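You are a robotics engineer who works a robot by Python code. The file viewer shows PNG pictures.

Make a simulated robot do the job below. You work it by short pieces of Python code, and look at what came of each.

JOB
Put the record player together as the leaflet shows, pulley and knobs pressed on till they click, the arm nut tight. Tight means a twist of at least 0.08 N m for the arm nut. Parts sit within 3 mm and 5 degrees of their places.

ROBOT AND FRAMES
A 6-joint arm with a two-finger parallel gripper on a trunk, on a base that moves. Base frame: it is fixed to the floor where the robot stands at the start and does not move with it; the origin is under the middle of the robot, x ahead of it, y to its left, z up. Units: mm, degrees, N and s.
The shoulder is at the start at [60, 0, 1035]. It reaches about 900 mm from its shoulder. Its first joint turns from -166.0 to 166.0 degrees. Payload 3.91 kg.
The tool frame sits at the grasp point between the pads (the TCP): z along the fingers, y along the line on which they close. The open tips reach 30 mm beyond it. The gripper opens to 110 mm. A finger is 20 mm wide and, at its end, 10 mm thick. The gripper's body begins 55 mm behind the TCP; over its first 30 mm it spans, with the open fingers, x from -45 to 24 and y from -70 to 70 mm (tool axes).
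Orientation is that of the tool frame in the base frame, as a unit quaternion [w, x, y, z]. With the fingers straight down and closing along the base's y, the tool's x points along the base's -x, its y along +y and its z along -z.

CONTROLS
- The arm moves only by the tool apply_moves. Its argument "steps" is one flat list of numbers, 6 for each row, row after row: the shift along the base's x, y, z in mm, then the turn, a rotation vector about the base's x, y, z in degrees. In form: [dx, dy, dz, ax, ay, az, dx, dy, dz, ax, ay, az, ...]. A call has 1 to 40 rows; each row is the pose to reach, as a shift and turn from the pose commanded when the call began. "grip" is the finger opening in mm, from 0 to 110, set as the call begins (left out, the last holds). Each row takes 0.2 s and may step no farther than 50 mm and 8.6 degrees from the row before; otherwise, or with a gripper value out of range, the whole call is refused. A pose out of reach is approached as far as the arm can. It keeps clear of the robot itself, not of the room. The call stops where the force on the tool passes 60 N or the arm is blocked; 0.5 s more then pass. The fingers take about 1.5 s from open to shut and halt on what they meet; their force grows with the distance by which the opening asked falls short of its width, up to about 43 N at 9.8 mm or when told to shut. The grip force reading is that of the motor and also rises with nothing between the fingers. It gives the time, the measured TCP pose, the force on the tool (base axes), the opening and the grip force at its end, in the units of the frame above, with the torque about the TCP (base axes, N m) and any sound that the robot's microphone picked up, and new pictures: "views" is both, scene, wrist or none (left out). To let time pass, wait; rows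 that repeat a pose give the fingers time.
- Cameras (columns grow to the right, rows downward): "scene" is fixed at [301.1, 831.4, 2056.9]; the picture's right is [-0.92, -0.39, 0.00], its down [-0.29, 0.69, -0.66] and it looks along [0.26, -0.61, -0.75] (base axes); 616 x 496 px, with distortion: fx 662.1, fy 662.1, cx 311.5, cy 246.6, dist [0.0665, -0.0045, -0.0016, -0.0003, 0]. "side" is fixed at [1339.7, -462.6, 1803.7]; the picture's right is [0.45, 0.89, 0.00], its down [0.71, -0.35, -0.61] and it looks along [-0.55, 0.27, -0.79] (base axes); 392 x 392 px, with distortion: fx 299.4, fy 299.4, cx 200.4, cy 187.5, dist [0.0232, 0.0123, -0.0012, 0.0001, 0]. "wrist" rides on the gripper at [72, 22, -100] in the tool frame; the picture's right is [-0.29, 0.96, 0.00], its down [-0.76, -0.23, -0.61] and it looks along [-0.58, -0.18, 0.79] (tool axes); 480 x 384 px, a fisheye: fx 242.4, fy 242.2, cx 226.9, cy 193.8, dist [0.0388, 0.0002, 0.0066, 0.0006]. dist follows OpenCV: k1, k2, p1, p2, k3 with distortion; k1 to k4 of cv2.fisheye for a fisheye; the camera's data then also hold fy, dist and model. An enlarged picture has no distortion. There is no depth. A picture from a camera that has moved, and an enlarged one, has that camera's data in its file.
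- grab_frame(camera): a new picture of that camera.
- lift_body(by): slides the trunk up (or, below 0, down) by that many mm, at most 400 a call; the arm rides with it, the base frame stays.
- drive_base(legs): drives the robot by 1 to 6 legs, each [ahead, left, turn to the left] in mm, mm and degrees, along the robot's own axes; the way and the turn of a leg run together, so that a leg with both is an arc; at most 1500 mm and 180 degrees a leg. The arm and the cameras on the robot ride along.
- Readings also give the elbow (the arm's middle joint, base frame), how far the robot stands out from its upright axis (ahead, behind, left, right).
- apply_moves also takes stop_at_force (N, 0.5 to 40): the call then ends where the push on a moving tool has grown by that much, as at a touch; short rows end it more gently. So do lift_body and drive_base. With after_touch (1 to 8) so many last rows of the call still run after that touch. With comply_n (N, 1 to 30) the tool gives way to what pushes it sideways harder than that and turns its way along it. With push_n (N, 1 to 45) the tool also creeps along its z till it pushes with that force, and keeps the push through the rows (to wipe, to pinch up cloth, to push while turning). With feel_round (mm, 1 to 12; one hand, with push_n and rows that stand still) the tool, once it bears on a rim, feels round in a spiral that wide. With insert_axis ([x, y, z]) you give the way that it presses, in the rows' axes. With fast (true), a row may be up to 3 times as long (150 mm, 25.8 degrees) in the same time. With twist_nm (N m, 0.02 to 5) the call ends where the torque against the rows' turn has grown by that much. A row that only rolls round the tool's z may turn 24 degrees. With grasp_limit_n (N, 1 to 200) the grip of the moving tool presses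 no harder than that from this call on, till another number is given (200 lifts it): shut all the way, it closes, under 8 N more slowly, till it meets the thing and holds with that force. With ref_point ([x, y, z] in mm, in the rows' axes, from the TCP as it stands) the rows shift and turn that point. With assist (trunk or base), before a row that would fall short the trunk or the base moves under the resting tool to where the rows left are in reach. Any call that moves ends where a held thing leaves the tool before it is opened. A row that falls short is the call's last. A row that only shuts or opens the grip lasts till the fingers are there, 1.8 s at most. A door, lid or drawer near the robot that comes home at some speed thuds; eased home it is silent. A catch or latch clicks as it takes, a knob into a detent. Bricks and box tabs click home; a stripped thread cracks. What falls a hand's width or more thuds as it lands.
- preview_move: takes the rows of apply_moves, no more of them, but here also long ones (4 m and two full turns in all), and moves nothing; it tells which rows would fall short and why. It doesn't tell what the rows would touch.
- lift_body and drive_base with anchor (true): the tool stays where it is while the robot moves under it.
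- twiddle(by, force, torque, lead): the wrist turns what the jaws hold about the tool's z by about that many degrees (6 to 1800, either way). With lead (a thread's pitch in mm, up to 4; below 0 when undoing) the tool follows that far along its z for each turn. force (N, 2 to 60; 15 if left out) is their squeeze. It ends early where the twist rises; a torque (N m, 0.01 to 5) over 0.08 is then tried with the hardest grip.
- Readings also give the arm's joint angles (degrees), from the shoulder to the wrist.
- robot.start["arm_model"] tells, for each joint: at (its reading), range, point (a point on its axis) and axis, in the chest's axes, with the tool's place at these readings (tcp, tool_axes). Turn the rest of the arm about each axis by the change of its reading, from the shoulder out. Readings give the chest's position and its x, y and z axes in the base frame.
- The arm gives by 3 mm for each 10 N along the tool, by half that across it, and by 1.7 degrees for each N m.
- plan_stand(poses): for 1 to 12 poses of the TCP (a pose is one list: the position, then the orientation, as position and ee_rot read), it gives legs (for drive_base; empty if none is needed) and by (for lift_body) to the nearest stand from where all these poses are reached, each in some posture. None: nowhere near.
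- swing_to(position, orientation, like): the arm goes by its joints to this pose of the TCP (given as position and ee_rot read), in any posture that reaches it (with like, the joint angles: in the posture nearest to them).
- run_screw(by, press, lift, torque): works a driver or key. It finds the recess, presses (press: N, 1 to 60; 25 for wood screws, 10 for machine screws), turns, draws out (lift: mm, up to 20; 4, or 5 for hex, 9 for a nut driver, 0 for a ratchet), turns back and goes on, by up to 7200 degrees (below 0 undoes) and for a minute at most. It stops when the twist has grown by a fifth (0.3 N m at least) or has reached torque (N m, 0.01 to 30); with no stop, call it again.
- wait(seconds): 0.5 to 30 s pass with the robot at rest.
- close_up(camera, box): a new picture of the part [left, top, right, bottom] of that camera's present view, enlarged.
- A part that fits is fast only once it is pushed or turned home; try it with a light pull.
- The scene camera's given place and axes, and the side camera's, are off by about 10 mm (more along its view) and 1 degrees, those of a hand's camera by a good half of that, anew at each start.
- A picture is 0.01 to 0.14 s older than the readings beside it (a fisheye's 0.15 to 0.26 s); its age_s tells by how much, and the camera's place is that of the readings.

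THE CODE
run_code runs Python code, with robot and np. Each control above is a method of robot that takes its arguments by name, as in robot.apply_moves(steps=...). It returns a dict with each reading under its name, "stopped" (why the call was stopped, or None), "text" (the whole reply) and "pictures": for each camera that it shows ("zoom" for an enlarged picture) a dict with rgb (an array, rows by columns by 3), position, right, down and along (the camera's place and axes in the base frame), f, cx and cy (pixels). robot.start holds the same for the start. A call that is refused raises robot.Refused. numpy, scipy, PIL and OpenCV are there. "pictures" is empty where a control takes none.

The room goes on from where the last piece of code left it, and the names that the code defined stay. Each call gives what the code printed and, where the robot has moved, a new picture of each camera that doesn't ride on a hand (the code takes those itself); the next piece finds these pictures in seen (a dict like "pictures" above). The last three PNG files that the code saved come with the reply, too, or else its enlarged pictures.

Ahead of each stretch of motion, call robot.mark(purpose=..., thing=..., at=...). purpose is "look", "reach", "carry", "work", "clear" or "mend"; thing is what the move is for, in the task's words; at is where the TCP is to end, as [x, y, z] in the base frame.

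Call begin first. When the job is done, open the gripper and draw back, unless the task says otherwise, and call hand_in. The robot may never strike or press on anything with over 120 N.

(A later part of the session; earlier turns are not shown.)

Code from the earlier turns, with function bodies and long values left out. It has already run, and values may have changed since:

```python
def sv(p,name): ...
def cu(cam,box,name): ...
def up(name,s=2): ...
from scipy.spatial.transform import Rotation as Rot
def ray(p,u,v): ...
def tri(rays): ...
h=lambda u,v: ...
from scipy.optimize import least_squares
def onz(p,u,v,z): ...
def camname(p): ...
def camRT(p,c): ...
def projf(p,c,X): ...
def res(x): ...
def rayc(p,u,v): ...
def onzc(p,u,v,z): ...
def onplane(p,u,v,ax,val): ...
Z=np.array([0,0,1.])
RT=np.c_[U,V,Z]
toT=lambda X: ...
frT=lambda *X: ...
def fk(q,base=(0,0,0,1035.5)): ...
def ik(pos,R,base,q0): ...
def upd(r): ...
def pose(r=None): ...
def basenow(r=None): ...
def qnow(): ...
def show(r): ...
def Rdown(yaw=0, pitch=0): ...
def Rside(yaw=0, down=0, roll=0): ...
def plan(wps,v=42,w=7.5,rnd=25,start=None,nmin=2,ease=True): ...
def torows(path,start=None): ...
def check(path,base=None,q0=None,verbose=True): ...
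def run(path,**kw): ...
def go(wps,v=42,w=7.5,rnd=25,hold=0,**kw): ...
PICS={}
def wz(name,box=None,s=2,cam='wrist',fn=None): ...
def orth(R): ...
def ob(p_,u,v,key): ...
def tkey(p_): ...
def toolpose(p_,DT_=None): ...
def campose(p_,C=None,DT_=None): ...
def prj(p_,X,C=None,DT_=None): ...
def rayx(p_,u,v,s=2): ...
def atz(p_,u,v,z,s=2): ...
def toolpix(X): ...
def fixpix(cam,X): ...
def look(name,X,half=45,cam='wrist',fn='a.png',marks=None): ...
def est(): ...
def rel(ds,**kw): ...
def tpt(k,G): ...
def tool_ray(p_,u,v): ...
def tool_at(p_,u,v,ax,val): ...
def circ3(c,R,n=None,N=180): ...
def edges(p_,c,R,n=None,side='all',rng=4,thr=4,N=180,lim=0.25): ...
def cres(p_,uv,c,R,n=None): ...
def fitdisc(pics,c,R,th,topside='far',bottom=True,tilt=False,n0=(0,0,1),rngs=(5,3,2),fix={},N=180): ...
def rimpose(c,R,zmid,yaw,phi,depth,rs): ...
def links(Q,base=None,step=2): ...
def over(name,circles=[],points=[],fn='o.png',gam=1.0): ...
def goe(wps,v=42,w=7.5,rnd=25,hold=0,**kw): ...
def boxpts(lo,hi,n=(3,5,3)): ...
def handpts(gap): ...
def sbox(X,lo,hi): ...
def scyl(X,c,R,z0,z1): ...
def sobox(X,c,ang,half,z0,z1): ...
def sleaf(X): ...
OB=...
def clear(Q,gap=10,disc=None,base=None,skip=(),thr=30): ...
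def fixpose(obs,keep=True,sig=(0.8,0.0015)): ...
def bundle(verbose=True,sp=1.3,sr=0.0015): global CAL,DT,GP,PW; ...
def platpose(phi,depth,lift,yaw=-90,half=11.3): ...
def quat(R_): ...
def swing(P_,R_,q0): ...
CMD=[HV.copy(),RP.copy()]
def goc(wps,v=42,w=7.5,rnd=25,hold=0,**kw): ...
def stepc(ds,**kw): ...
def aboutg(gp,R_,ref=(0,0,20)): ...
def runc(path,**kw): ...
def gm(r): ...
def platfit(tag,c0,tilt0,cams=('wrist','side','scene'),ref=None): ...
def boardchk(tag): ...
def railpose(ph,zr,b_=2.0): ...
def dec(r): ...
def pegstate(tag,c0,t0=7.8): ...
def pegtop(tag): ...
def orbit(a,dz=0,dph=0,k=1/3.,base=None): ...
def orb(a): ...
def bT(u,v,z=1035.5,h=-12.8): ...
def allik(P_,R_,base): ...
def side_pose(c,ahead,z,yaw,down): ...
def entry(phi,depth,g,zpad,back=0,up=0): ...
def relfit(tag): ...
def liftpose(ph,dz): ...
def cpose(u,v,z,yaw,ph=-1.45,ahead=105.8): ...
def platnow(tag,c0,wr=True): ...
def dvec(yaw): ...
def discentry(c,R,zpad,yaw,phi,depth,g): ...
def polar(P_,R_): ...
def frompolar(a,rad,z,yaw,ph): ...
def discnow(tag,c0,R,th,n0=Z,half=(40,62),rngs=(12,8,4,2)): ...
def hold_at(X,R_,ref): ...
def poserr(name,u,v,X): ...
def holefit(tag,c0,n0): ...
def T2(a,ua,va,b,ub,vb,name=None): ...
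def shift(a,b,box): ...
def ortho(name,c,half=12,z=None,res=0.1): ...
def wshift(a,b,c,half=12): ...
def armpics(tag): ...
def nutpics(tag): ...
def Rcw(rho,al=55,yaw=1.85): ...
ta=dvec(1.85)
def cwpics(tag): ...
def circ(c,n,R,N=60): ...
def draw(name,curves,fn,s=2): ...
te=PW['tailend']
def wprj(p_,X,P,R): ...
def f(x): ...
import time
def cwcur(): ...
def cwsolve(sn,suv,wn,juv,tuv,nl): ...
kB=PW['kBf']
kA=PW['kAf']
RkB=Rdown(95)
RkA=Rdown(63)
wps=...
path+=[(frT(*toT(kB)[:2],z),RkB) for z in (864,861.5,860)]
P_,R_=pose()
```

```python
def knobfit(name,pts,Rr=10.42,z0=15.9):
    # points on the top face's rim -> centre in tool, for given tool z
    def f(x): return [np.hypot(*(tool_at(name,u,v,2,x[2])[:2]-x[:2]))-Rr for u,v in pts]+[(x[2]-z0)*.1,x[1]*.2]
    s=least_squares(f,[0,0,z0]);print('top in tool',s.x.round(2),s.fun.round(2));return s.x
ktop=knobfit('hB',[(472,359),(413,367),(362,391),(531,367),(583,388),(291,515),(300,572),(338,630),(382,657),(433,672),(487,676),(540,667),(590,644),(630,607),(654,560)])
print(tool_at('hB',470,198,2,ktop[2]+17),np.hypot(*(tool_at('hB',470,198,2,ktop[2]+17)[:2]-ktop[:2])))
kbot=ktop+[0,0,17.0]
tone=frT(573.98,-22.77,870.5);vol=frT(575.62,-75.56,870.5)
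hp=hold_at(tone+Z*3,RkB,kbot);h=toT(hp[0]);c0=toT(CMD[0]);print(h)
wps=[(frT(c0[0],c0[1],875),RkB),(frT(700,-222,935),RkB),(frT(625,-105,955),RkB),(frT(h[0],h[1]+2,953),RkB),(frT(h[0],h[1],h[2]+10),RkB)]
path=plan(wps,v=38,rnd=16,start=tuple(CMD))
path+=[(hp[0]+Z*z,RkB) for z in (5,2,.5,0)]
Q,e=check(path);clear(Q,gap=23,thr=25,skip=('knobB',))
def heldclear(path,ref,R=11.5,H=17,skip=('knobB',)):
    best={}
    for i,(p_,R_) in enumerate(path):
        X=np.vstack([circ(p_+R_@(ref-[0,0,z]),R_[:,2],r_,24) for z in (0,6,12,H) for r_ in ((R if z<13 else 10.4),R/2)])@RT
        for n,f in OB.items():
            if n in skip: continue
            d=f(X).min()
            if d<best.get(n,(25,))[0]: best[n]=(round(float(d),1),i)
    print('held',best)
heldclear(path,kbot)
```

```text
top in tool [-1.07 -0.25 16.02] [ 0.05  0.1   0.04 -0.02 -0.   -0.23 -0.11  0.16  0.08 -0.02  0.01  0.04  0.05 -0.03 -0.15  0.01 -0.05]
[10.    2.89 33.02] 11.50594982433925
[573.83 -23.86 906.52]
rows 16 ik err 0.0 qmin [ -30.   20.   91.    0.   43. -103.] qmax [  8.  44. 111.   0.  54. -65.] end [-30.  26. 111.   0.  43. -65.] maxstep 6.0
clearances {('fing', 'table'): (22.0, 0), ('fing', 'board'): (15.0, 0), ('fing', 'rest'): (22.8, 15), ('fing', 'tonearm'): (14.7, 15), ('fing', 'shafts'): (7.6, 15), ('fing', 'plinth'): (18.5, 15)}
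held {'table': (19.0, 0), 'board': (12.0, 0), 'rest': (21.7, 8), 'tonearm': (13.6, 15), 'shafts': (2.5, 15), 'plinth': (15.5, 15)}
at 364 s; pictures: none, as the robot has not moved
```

```python
robot.mark(purpose='carry',thing='knob',at=list(hp[0]))
wps=[(frT(c0[0],c0[1],880),RkB),(frT(700,-222,938),RkB),(frT(625,-105,957),RkB),(frT(h[0],h[1]+2,955),RkB),(frT(h[0],h[1],h[2]+11),RkB)]
path=[(CMD[0]+Z*3,RkB)]+plan(wps,v=38,rnd=16,start=(CMD[0]+Z*3,RkB))+[(hp[0]+Z*z,RkB) for z in (6,3,1.3,.5)]
r=runc(path)
time.sleep(.6)
def kpics(tag,X):
    P_,R_=pose();kb=P_+R_@kbot;kt=P_+R_@ktop
    cur=[(circ(X-Z*11.5,Z,8),(0,0,255)),(circ(X,Z,3,24),(0,0,255)),(circ(kb,R_[:,2],11.5),(0,200,0)),(circ(kt,R_[:,2],10.42),(0,200,0))]
    look(tag,X,70);look(tag+'s',X+Z*4,14,cam='scene');look(tag+'t',X+Z*4,11,cam='side')
    for n,fn in ((tag,'a.png'),(tag+'s','b.png'),(tag+'t','c.png')): draw(n,cur,fn)
kpics('t1',tone)
```

```text
t 367.7 stop None | T [572.86 -24.17 907.3 ] zT [ 0. -0. -1.] F [ 0.09  0.53 -0.3 ] M [-0.    0.02  0.01] gap 21.3 gf 43.3 q [-29.9, 25.7, 0.0, 110.6, -0.3, 43.7, -65.2]
    ["joints allow a turn about the tool's z of: [230.0, -100.0]"]
   cmd [573.83 -23.86 907.02] read-cmd [-0.96 -0.31  0.28]
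at 368 s; pictures: scene, side, a.png, b.png, c.png
```

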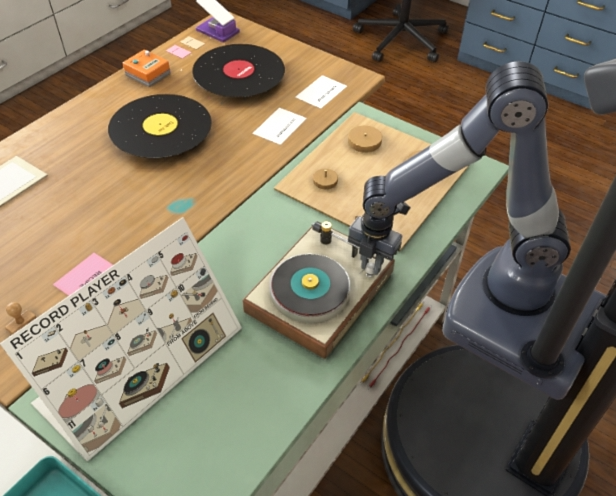

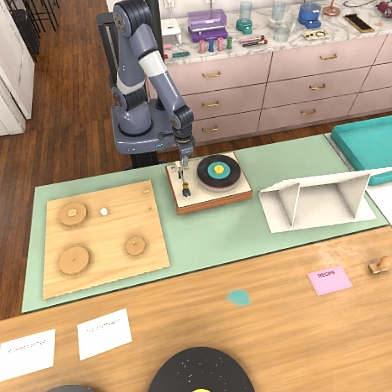

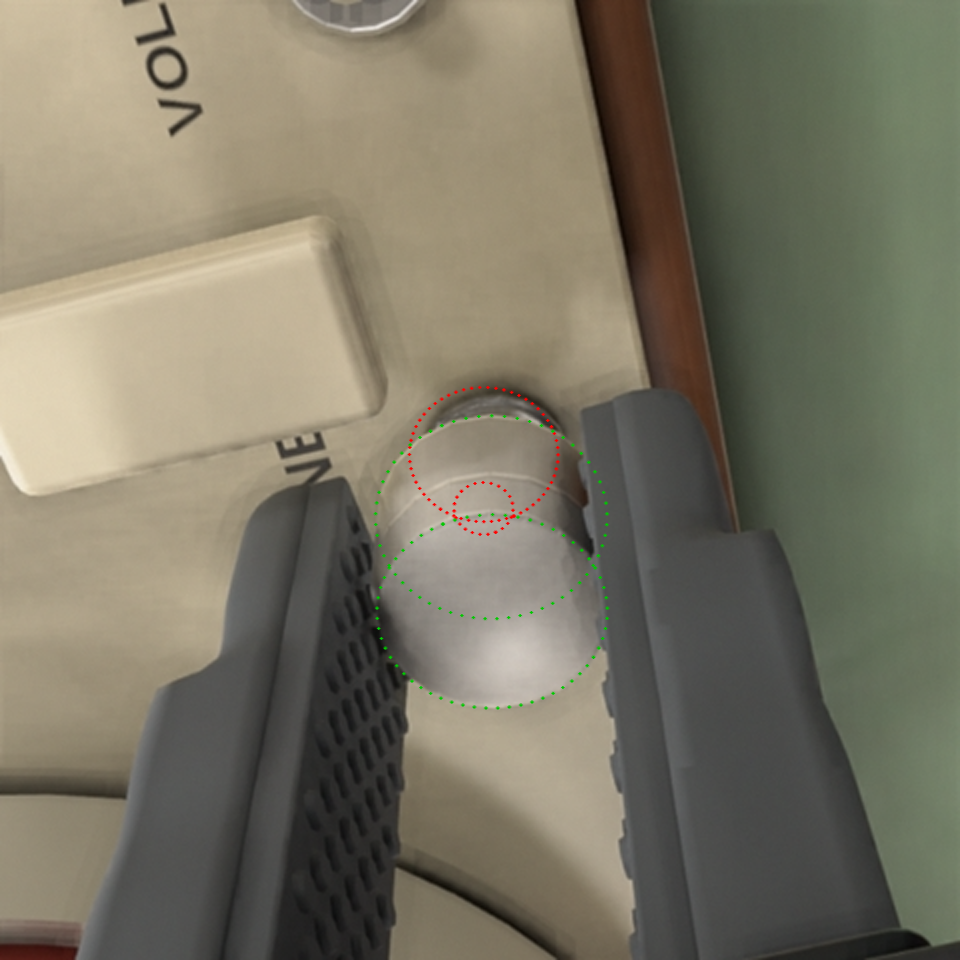

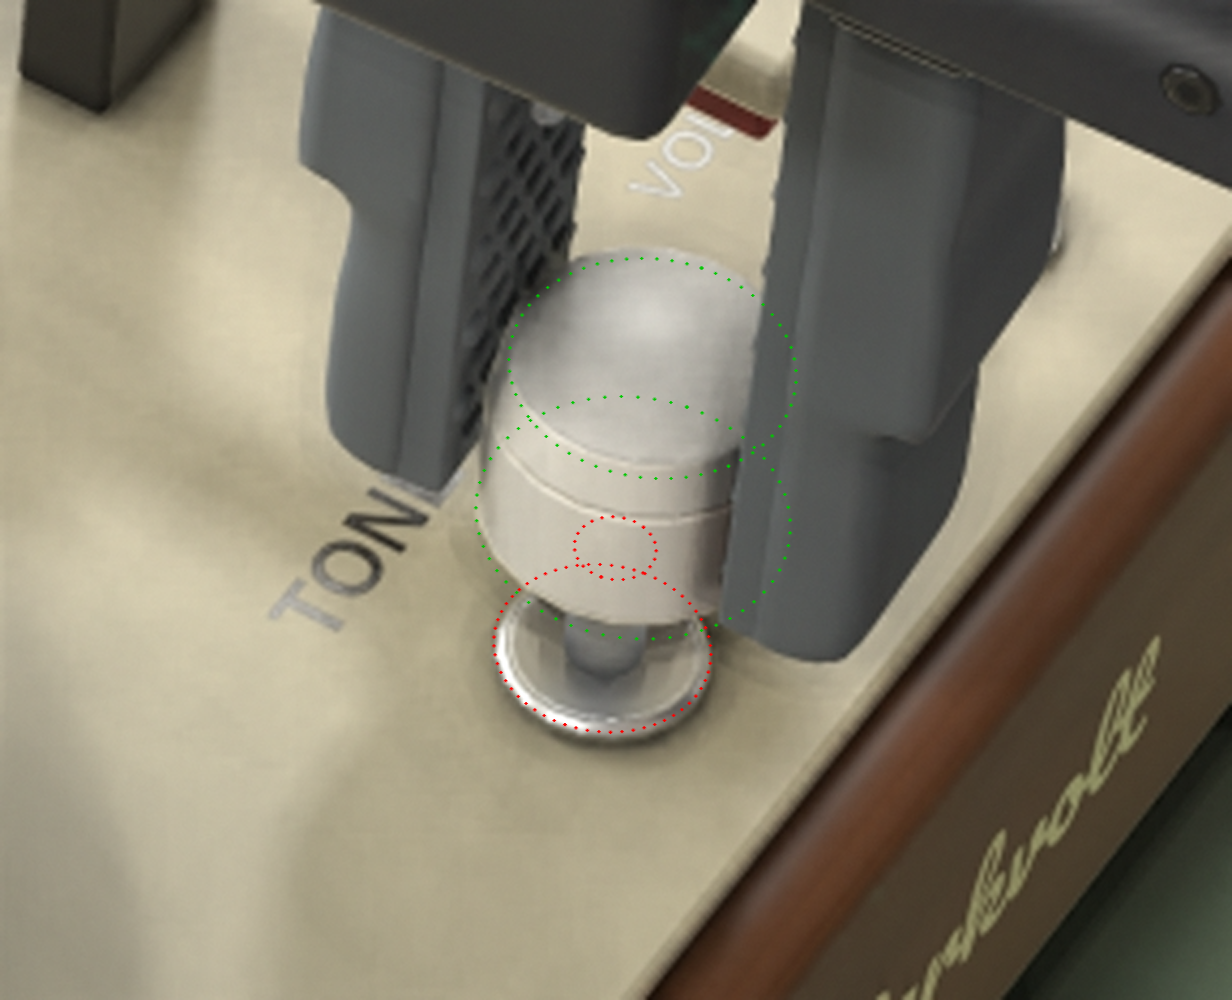

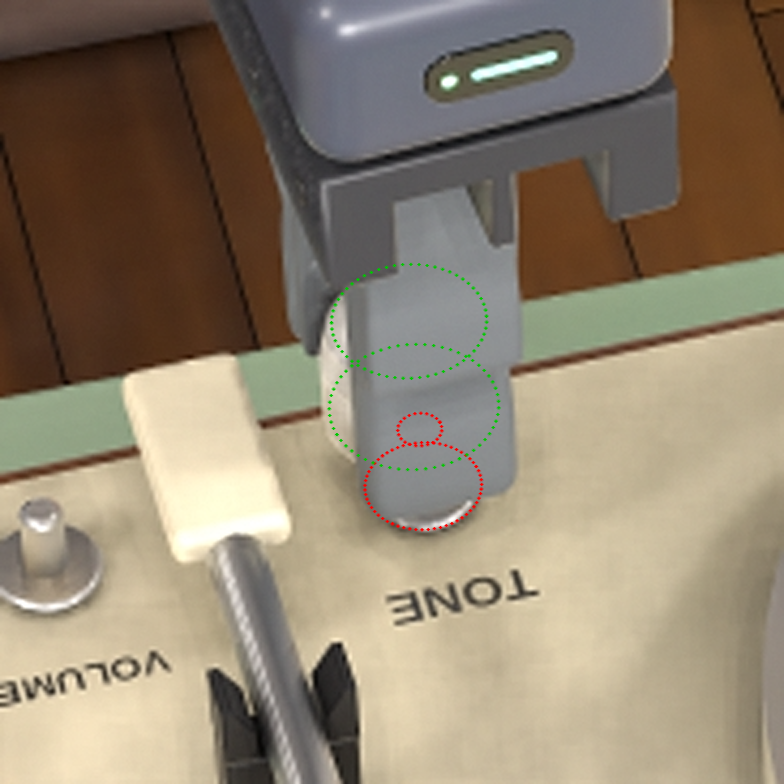

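```python
look('t1v',vol-Z*6,30,fn='a.png',marks=['vol3','vold','deckc'])
look('t1w',tone-Z*6,32);P_,R_=pose()
draw('t1w',[(circ(tone-Z*11.5,Z,8),(0,0,255)),(circ(tone-Z*13.3,Z,8),(255,0,0))],'b.png')
draw('t1v',[(circ(vol-Z*11.5,Z,8),(0,0,255)),(circ(vol,Z,2.0),(0,0,255)),(circ(vol-Z*13.3,Z,8),(255,0,0))],'a.png')
```

```text
pred t1v vol3 [490. 560.]
  pred t1v vold [516. 510.]
  pred t1v deckc [ 774. -226.]
at 368 s; pictures: b.png, a.png
```

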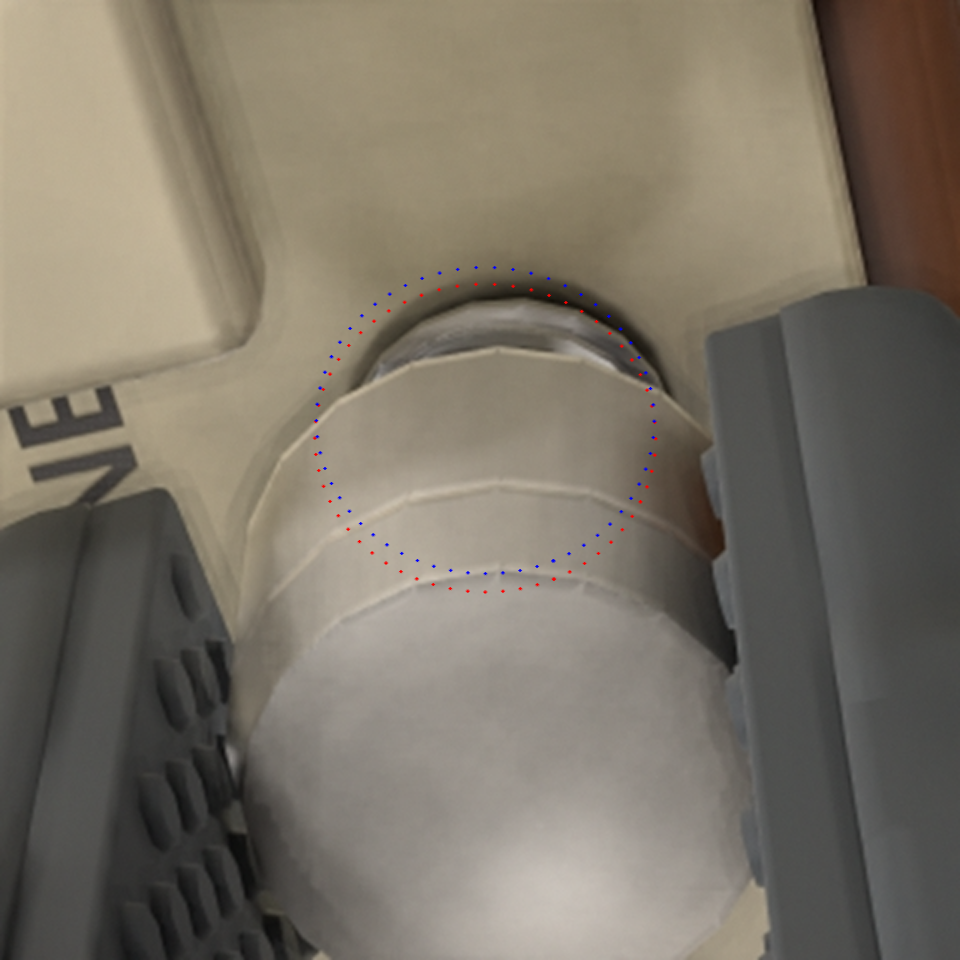

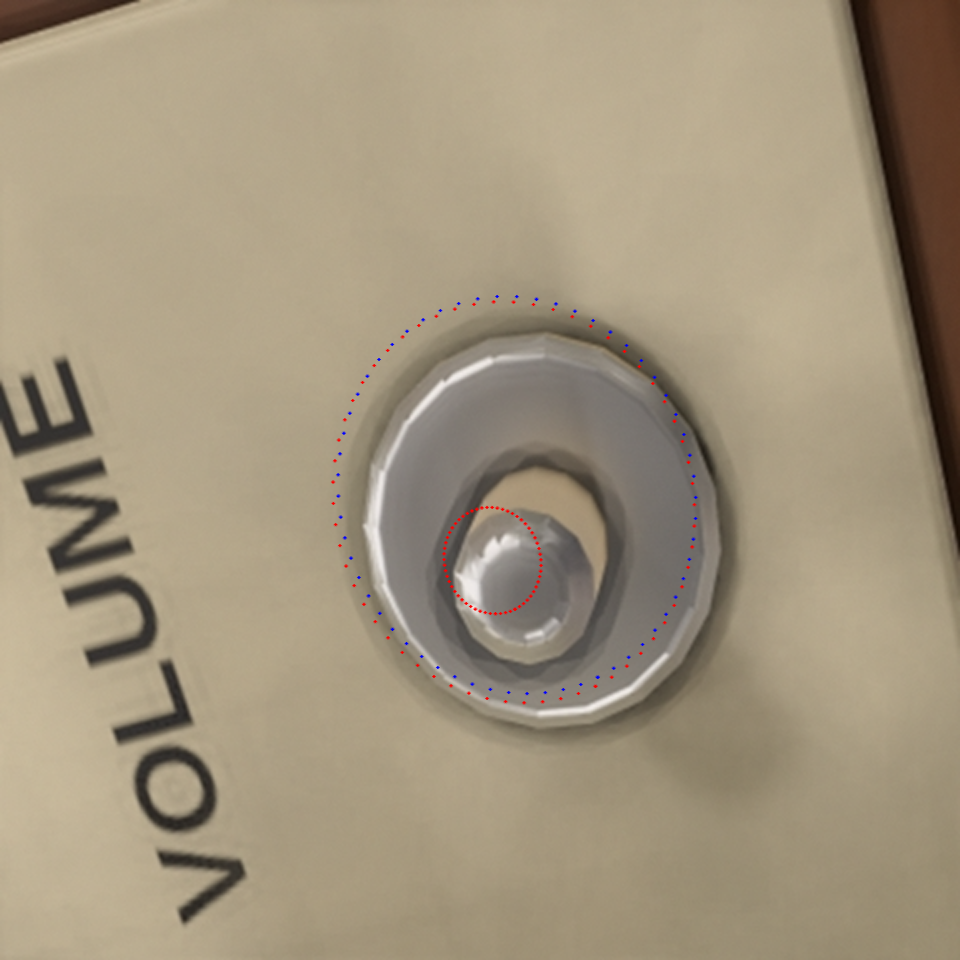

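```python
def ksolve(X,wobs,sobs,rims=()):
    # wobs: (pic,world point,uv,sigma); sobs: (pic,tool point,uv,sigma); rims: (pic,centre,R,[uv..],sigma mm)
    P0,R0_=pose()
    def f(x):
        P=P0+x[:3];R=Rot.from_rotvec(np.radians(x[3:6])).as_matrix()@R0_
        o=[(wprj(PICS[n],W,P,R)-uv)/sg for n,W,uv,sg in wobs]
        o+=[((prj(PICS[n],P+R@tp)[0]+.5)*2-.5-uv)/sg for n,tp,uv,sg in sobs]
        for n,c,Rr,uvs,sg in rims:
            for u,v in uvs:
                o_,d_=tool_ray(n,u,v);o_=P+R@o_;d_=R@d_;Y=o_+d_*(c[2]-o_[2])/d_[2];o.append([(np.linalg.norm(Y-c)-Rr)/sg])
        o.append(x[:3]/1.5);o.append(x[3:6]/.3)
        return np.concatenate(o)
    s=least_squares(f,np.zeros(6));x=s.x;print('dp',toT(x[:3]),'dr',toT(x[3:6]),'res',s.fun.round(1))
    P=P0+x[:3];R=Rot.from_rotvec(np.radians(x[3:6])).as_matrix()@R0_
    d=toT(P+R@kbot-X);print('knob bottom minus shaft top',d,'true-cmd',toT(P-CMD[0]));return d
d=ksolve(tone,[('t1v',vol-Z*12,[542,530],3),('t1v',vol,[523,591],4)],[('t1s',ktop,[655,356],3)],
  [('t1w',tone-Z*13.3,7.9,[(513,298),(430,316),(380,360),(600,321),(655,376)],.3)])
```

```text
dp [ 0.71 -1.26 -0.51] dr [ 0.02 -0.17  0.17] res [ 0.3  1.4 -0.3 -0.2 -1.   0.2 -0.5 -0.6 -1.2 -0.2 -0.1  0.3 -0.9 -0.3 -0.1 -0.6  0.6]
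knob bottom minus shaft top [-0.09 -1.69  3.27] true-cmd [-0.25 -1.57 -0.23]
at 368 s; pictures: none, as the robot has not moved
```

```python
r=stepc([(0,.8,-.5),(0.05,1.4,-1.2),(0.05,1.5,-1.8)],stop_at_force=4)
time.sleep(.6)
def kpics2(tag,X,other):
    P_,R_=pose();kb=P_+R_@kbot;kt=P_+R_@ktop
    ideal=np.r_[X[:2],kb[2]]
    look(tag+'s',X+Z*4,14,cam='scene');draw(tag+'s',[(circ(ideal,Z,11.5),(0,200,0)),(circ(ideal+Z*17,Z,10.42),(0,200,0))],'b.png')
    print('pred ktop',(prj(PICS[tag+'s'],ideal+Z*17)[0]*2+.5).round())
    look(tag+'v',other-Z*6,30,fn='a.png',marks=[])
    look(tag+'w',X-Z*6,32,fn='c.png')
kpics2('t2',tone,vol)
```

```text
t 368.5 stop None | T [575.1  -23.16 905.  ] zT [ 0. -0. -1.] F [ 0.42  0.4  -0.2 ] M [-0.05  0.02  0.02] gap 21.3 gf 42.9 q [-30.2, 26.0, 0.0, 110.4, -0.3, 43.4, -64.8]
    ["joints allow a turn about the tool's z of: [230.0, -100.0]"]
   cmd [573.88 -22.36 905.22] read-cmd [ 1.23 -0.81 -0.22]
pred ktop [636. 385.]
at 369 s; pictures: scene, side, b.png, a.png, c.png
```

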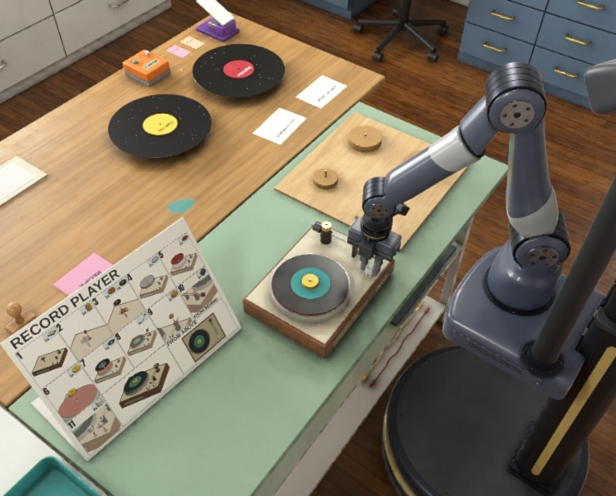

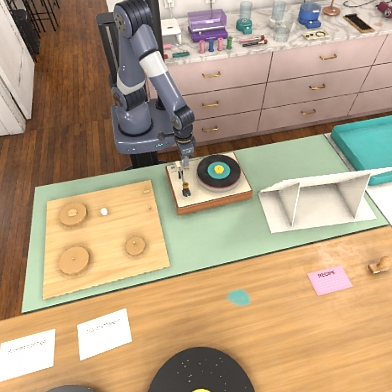

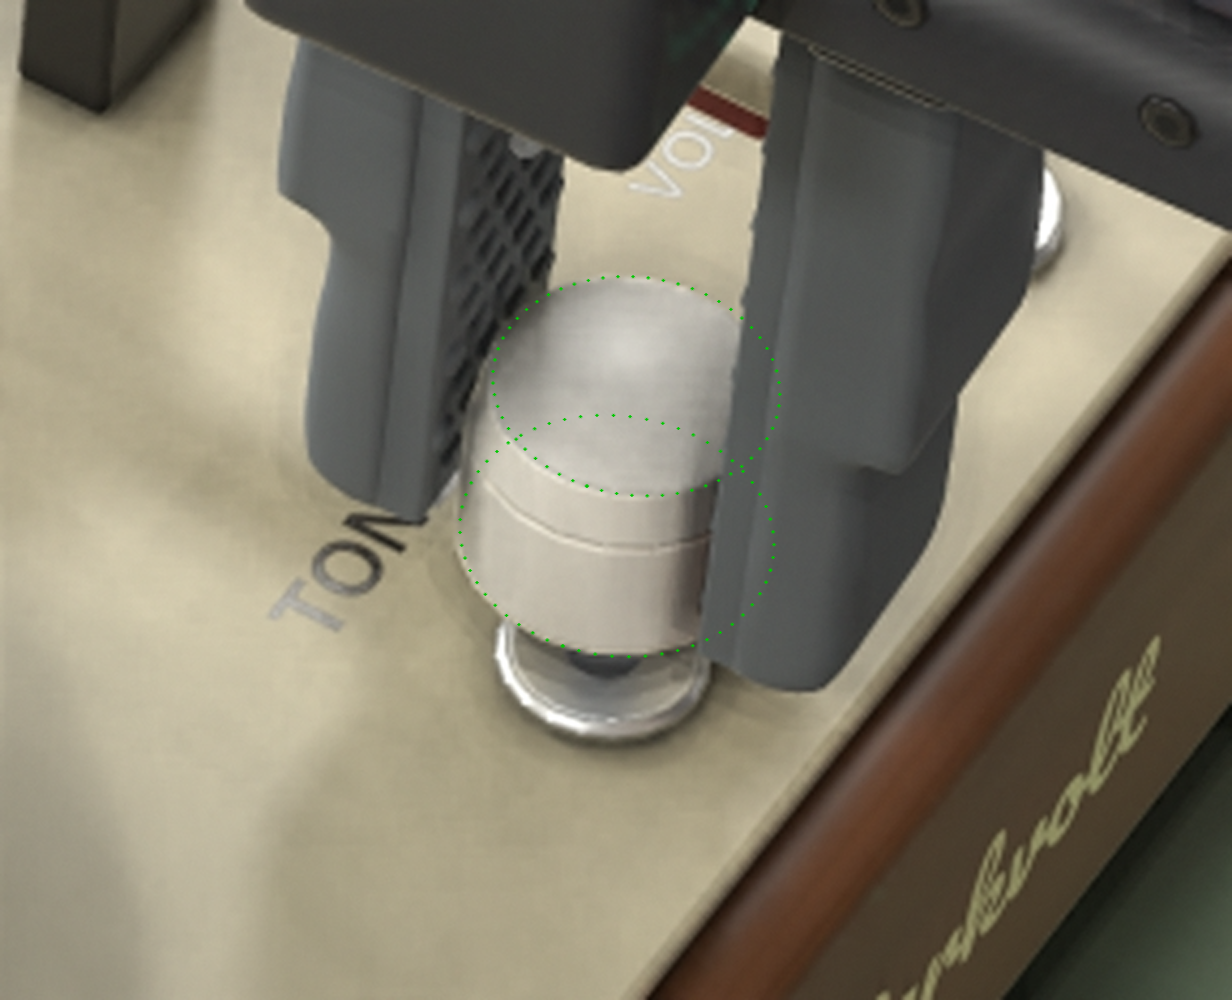

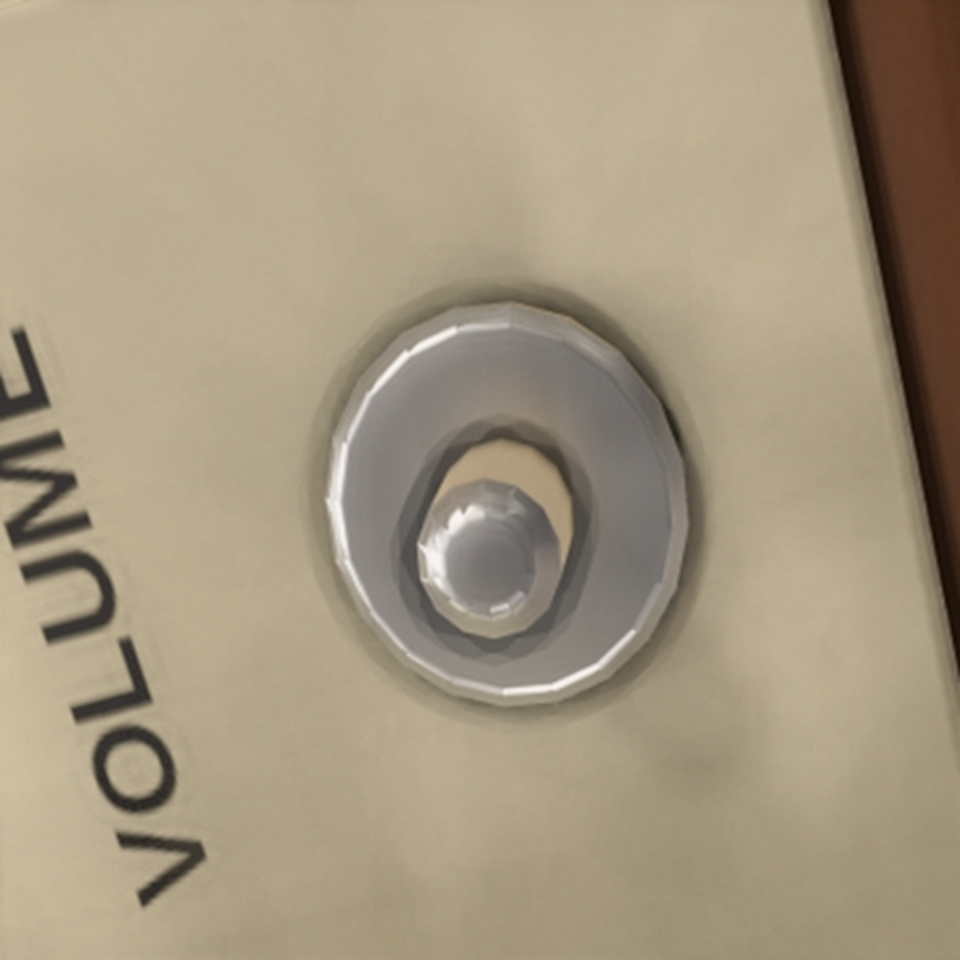

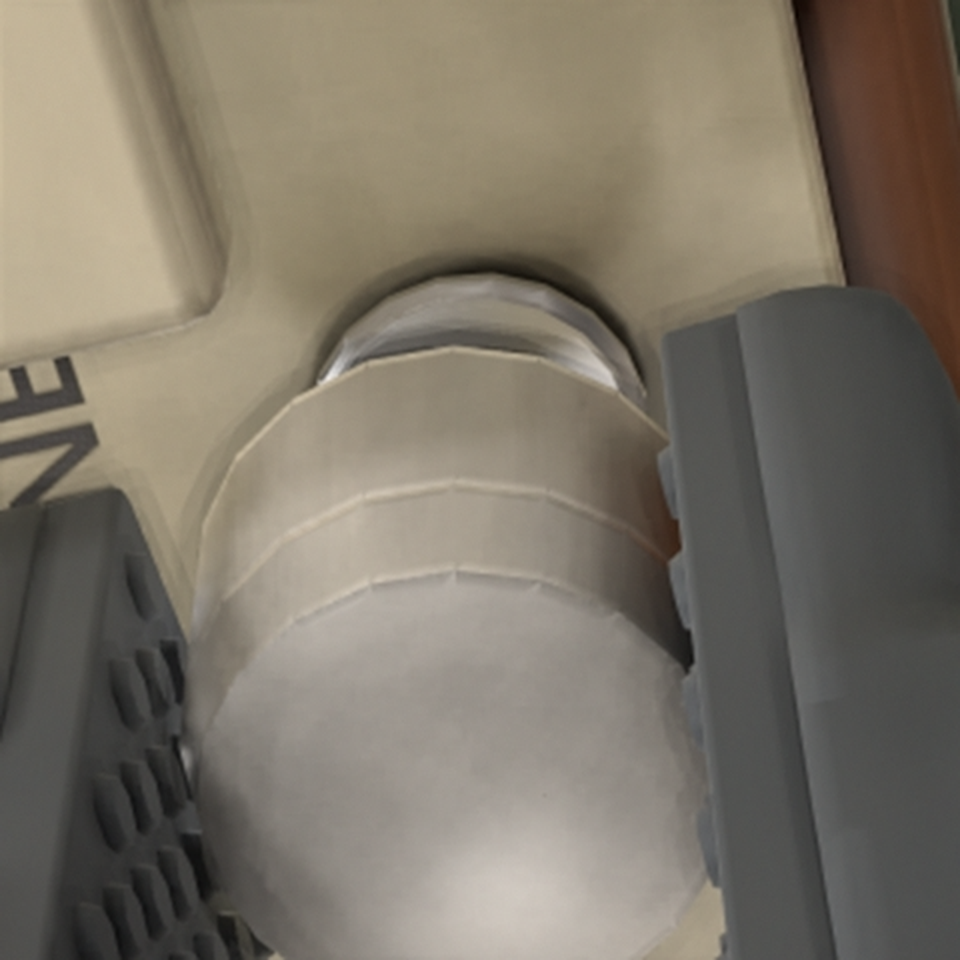

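```python
d=ksolve(tone,[('t2v',vol-Z*12,[508,504],3),('t2v',vol,[487,563],4)],[('t2s',ktop,[633,386],3)],
  [('t2w',tone-Z*13.3,7.9,[(485,272),(390,295),(335,345),(545,283),(595,313),(632,358)],.3)])
assert np.hypot(d[0],d[1])<.9
robot.mark(purpose='work',thing='knob',at=list(CMD[0]-Z*13))
r=stepc([(-d[0],-d[1]*.7,-z) for z in (.6,1.6,2.8,4,5.2,6.4,7.6,8.8,10,11,12,13,14,15)],stop_at_force=6)
time.sleep(.5)
look('t3s',tone,14,cam='scene',fn='b.png');look('t3w',tone,45,fn='a.png')
```

```text
dp [-0.83 -0.52 -0.19] dr [ 0.11 -0.34  0.23] res [ 0.   0.8 -0.3 -0.4 -1.9 -0.6 -0.1 -0.4 -0.7  0.3  0.4  0.6 -0.6 -0.2 -0.1  0.1 -1.2  0.8]
knob bottom minus shaft top [0.79 0.13 1.29] true-cmd [ 0.39 -1.32 -0.41]
t 371.9 stop stopped in row 14: the force on the tool changed by as much as was asked; the commanded pose now lies on the row's line, as far along as the tool got | T [573.84 -23.03 892.5 ] zT [ 0. -0. -1.] F [ 3.04  0.15 -2.1 ] M [-0.01 -0.03  0.  ] gap 21.3 gf 43.4 q [-30.1, 27.8, 0.0, 111.1, -0.3, 41.0, -64.8]
    ["joints allow a turn about the tool's z of: [230.0, -100.0]", 'heard: snap', "stopped in row 14: the force on the tool changed by as much as was asked; the commanded pose now lies on the row's line, as far along as the tool got"]
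   cmd [573.84 -23.03 892.5 ] read-cmd [0. 0. 0.]
at 372 s; pictures: scene, side, b.png, a.png
```

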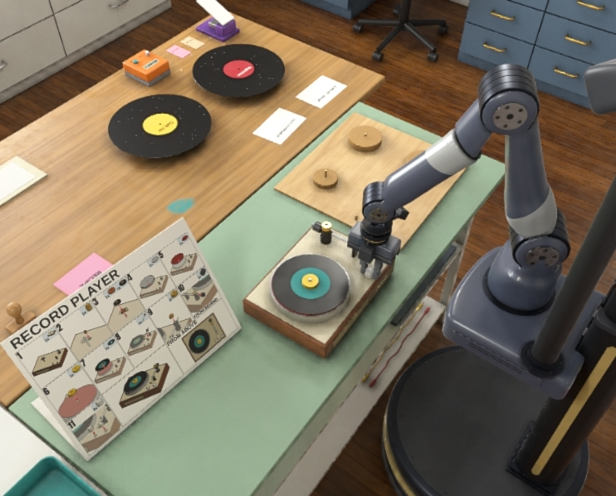

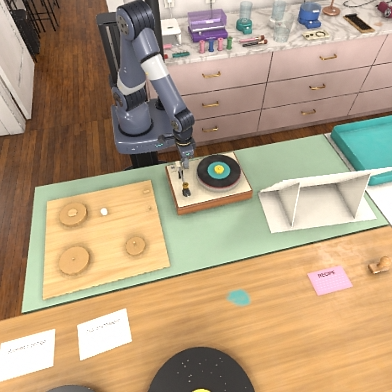

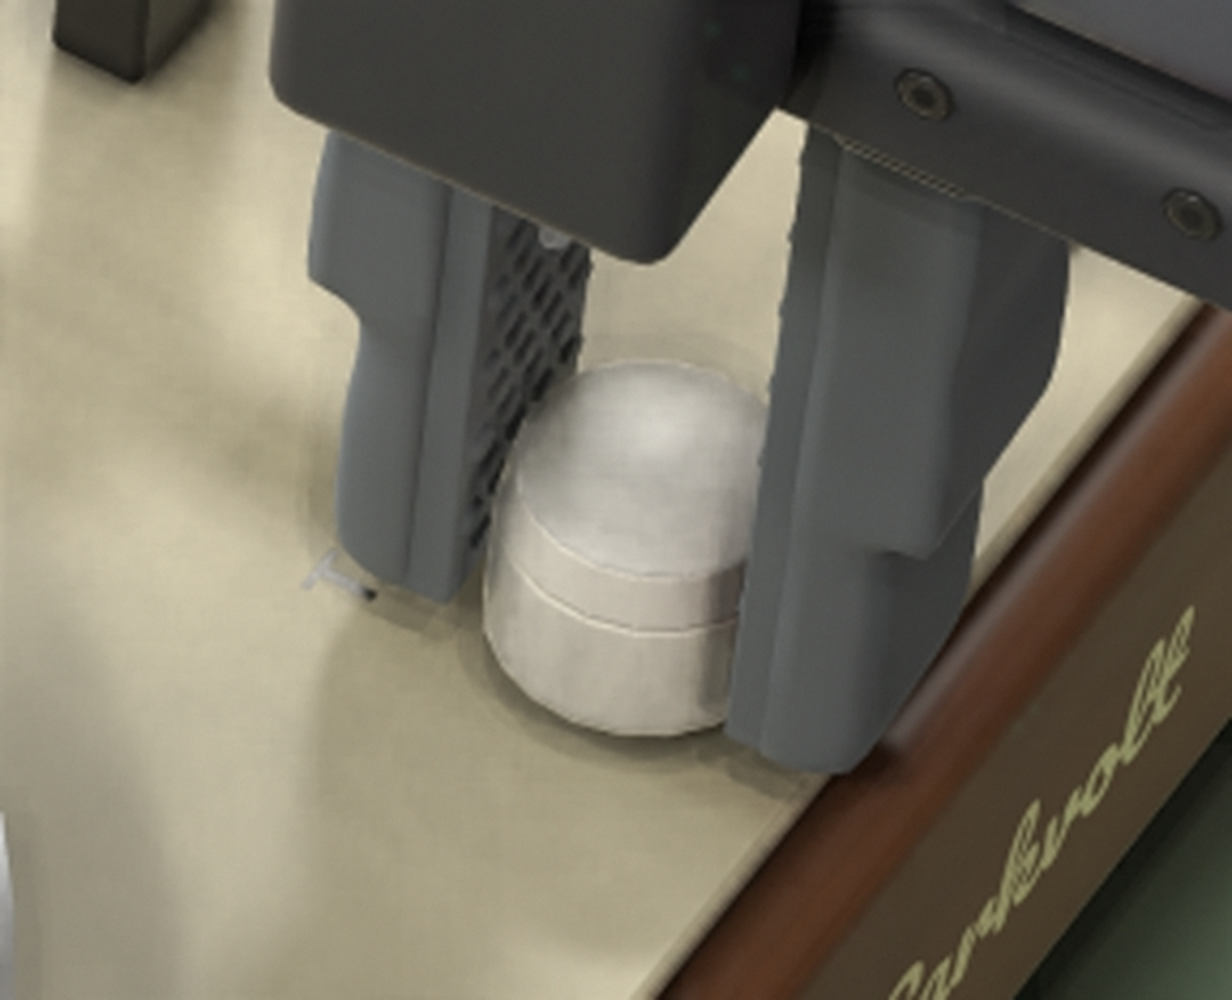

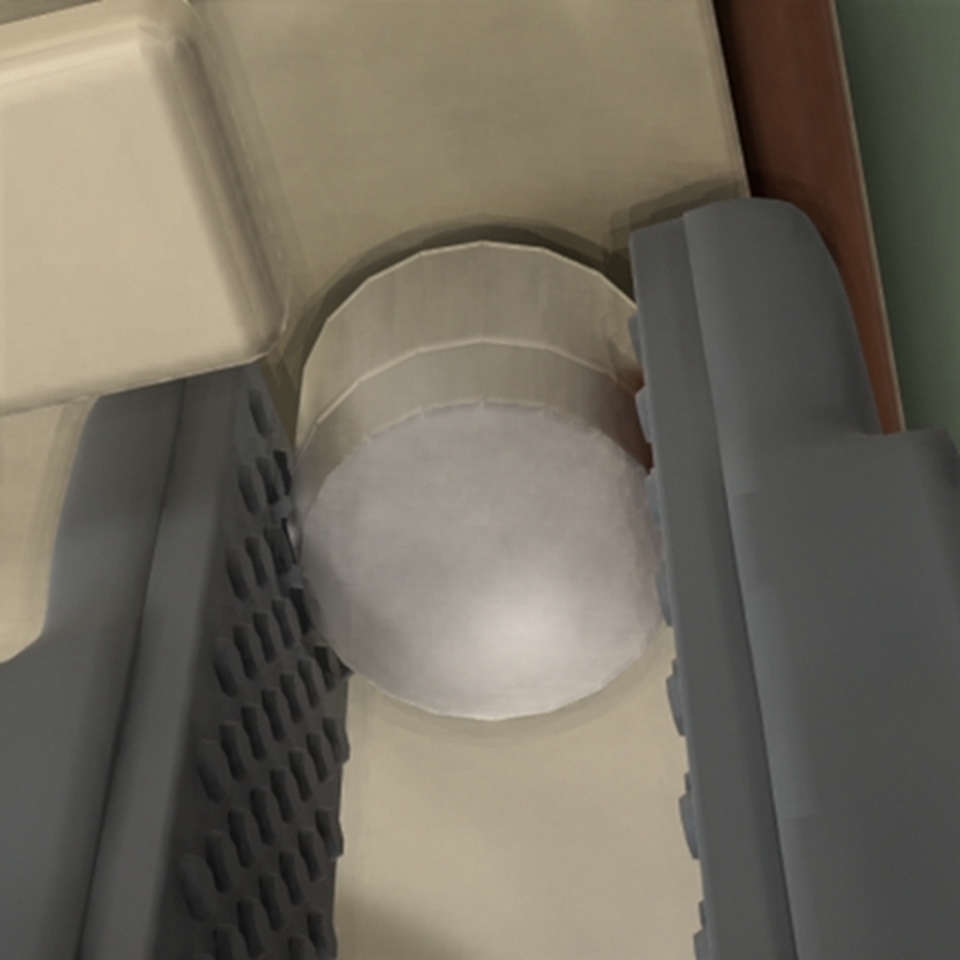

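```python
robot.mark(purpose='work',thing='knob',at=list(CMD[0]+Z*1.3))
r=stepc([(0.3,0,.7),(0.4,0,1.3),(0.4,0,1.3),(0.4,0,1.3)])
look('t4s',tone,14,cam='scene',fn='b.png')
```

```text
t 372.8 stop None | T [573.84 -23.03 892.5 ] zT [ 0. -0. -1.] F [ 1.6  -0.78 -4.8 ] M [-0.03 -0.04  0.02] gap 21.5 gf 43.0 q [-30.1, 27.8, 0.0, 111.1, -0.3, 41.0, -64.8]
    ['mean force: [1.48, -0.51, -5.18]', "joints allow a turn about the tool's z of: [230.0, -100.0]"]
   cmd [574.24 -23.03 893.8 ] read-cmd [-0.4  0.  -1.3]
at 373 s; pictures: scene, side, b.png
```

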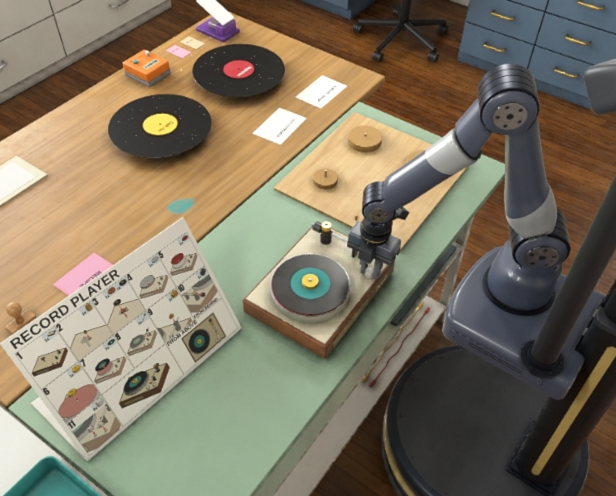

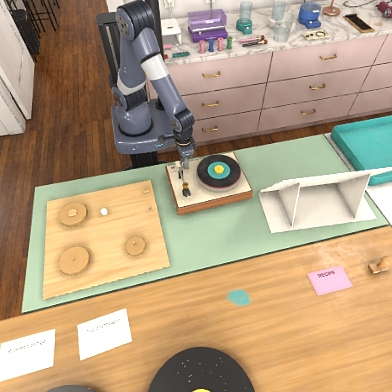

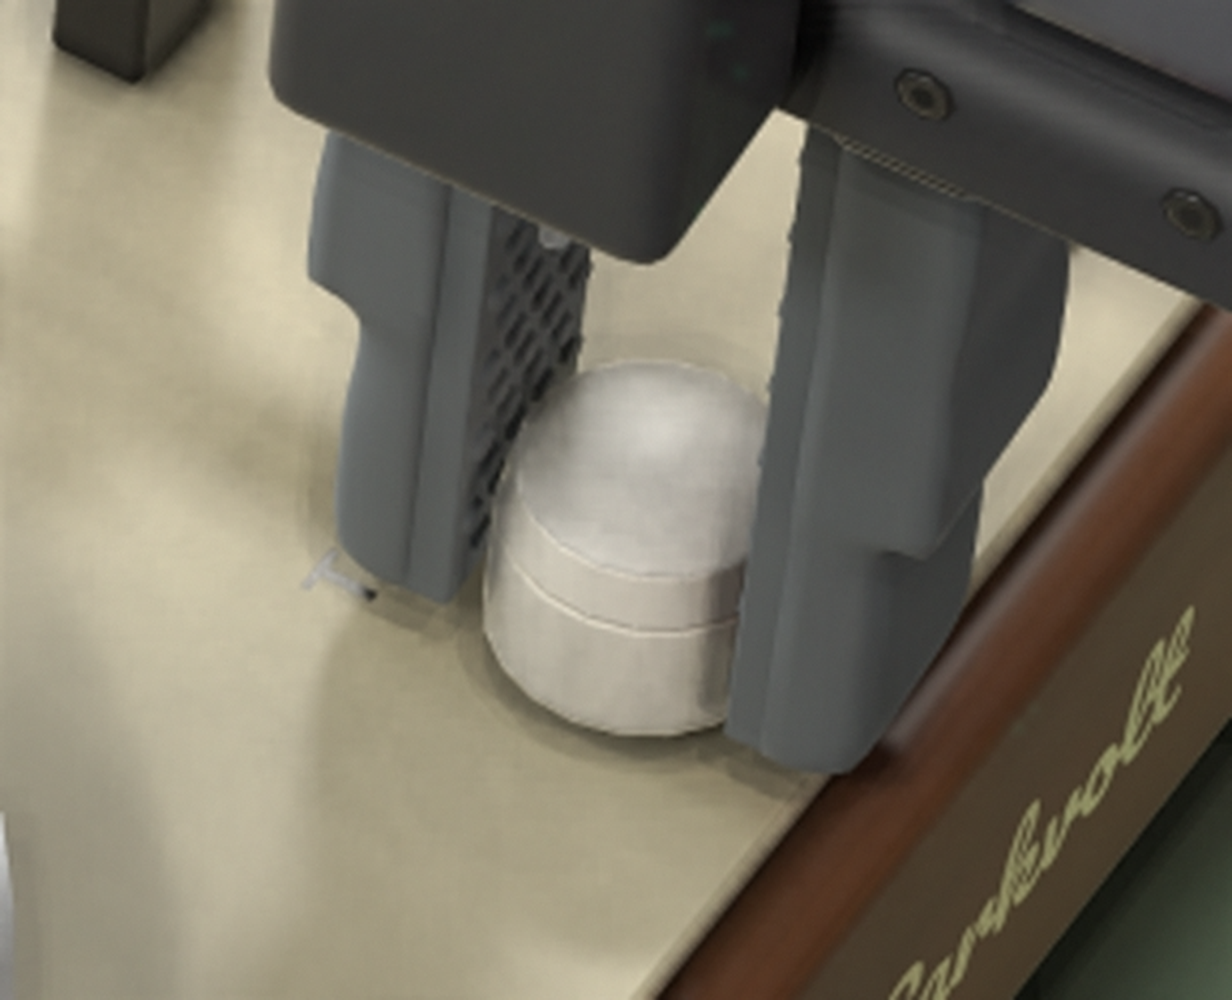

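```python
OB.pop('knobB',None);OB['toneknob']=lambda X:scyl(X,(574,-22.8),11.5,857,876.5)
c0=toT(CMD[0]);a=toT(kA)
wps=[(frT(c0[0],c0[1],952),RkB),(frT(605,-115,955),Rdown(86)),(frT(685,-345,925),RkA),(frT(a[0],a[1],895),RkA),(frT(a[0],a[1],868),RkA)]
path=plan(wps,v=40,rnd=16,start=tuple(CMD))+[(frT(a[0],a[1],z),RkA) for z in (864,861.5,860)]
Q,e=check(path);clear(Q,gap=38,thr=25,skip=('knobA',))
for i in range(0,7): print(i,toT(path[i][0]))
# clearance at the volume shaft for several yaws
for yaw in (55,60,63,66,70):
    R_=Rdown(yaw);p_=hold_at(vol-Z*11.3,R_,[0,0,33])[0];q,e=ik(p_,R_,basenow(),qnow());print(yaw,end=' ');clear([q],gap=23,thr=20,skip=('shafts','plinth'));print('   open',end=' ');clear([q],gap=32,thr=20,skip=('shafts','plinth'))
```

```text
rows 17 ik err 0.0 qmin [-30.  19.  89.  -0.  44. -86.] qmax [ 23.  44. 110.   0.  54. -65.] end [ 23.  44.  89.   0.  47. -86.] maxstep 6.0
clearances {('fing', 'plinth'): (17.7, 0), ('fing', 'rest'): (18.8, 0), ('fing', 'shafts'): (14.1, 0), ('fing', 'tonearm'): (16.1, 0), ('fing', 'toneknob'): (7.2, 0), ('fing', 'board'): (22.0, 16)}
0 [574.24 -23.03 905.78]
1 [574.41 -23.52 939.14]
2 [582.35 -47.26 952.79]
3 [594.37 -83.21 953.96]
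4 [ 606.45 -119.08  954.05]
5 [ 618.79 -154.65  949.83]
6 [ 631.16 -190.2   945.19]
55 clearances {('fing', 'tonearm'): (6.1, 0)}
   open clearances {('fing', 'tonearm'): (9.8, 0)}
60 clearances {('fing', 'tonearm'): (7.3, 0)}
   open clearances {('fing', 'tonearm'): (10.9, 0)}
63 clearances {('fing', 'tonearm'): (7.9, 0)}
   open clearances {('fing', 'tonearm'): (9.9, 0)}
66 clearances {('fing', 'tonearm'): (7.1, 0)}
   open clearances {('fing', 'rest'): (19.3, 0), ('fing', 'tonearm'): (8.9, 0)}
70 clearances {('fing', 'rest'): (18.9, 0), ('fing', 'tonearm'): (6.1, 0)}
   open clearances {('fing', 'rest'): (17.3, 0), ('fing', 'tonearm'): (7.6, 0)}
at 373 s; pictures: none, as the robot has not moved
```

```python
robot.mark(purpose='clear',thing='knob',at=list(wps[0][0]))
r=stepc([(0,0,0)],grip=38)
robot.mark(purpose='reach',thing='knob',at=list(frT(a[0],a[1],841)))
path=plan(wps,v=40,rnd=16,start=tuple(CMD))+[(frT(a[0],a[1],z),RkA) for z in (864,861.5,860)]
r=runc(path)
time.sleep(.6)
look('gA',kA-Z*5,55,fn='a.png',marks=['kAf']);look('gAs',kA,22,cam='scene',fn='b.png',marks=['kAf'])
look('s5',frT(575,-49,866),20,cam='scene',fn='c.png',marks=['vol3']);look('s6',frT(575,-49,866),14,cam='side',marks=['vol3'])
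```

```text
t 374.2 stop None | T [573.37 -22.72 893.  ] zT [ 0. -0. -1.] F [ 0.31 -0.03 -0.2 ] M [-0.01 -0.    0.  ] gap 38.5 gf 0.1 q [-30.2, 27.7, 0.0, 111.1, -0.4, 41.1, -64.7]
    ['mean force: [0.37, -0.14, -0.56]', "joints allow a turn about the tool's z of: [230.0, -100.0]"]
   cmd [574.24 -23.03 893.8 ] read-cmd [-0.88  0.31 -0.8 ]
t 378.0 stop None | T [ 695.31 -375.63  858.6 ] zT [ 0. -0. -1.] F [-0.26 -0.67  0.5 ] M [ 0.    0.   -0.03] gap 38.5 gf 0.1 q [23.3, 44.0, 0.0, 89.3, 0.1, 46.4, -86.6]
    ["joints allow a turn about the tool's z of: [260.0, -80.0]"]
   cmd [ 696.71 -373.96  860.  ] read-cmd [-1.4  -1.67 -1.4 ]
  pred gA kAf [486. 533.]
  pred gAs kAf [629. 512.]
  pred s5 vol3 [773. 312.]
  pred s6 vol3 [240. 415.]
at 378 s; pictures: scene, side, b.png, c.png, a.png
```

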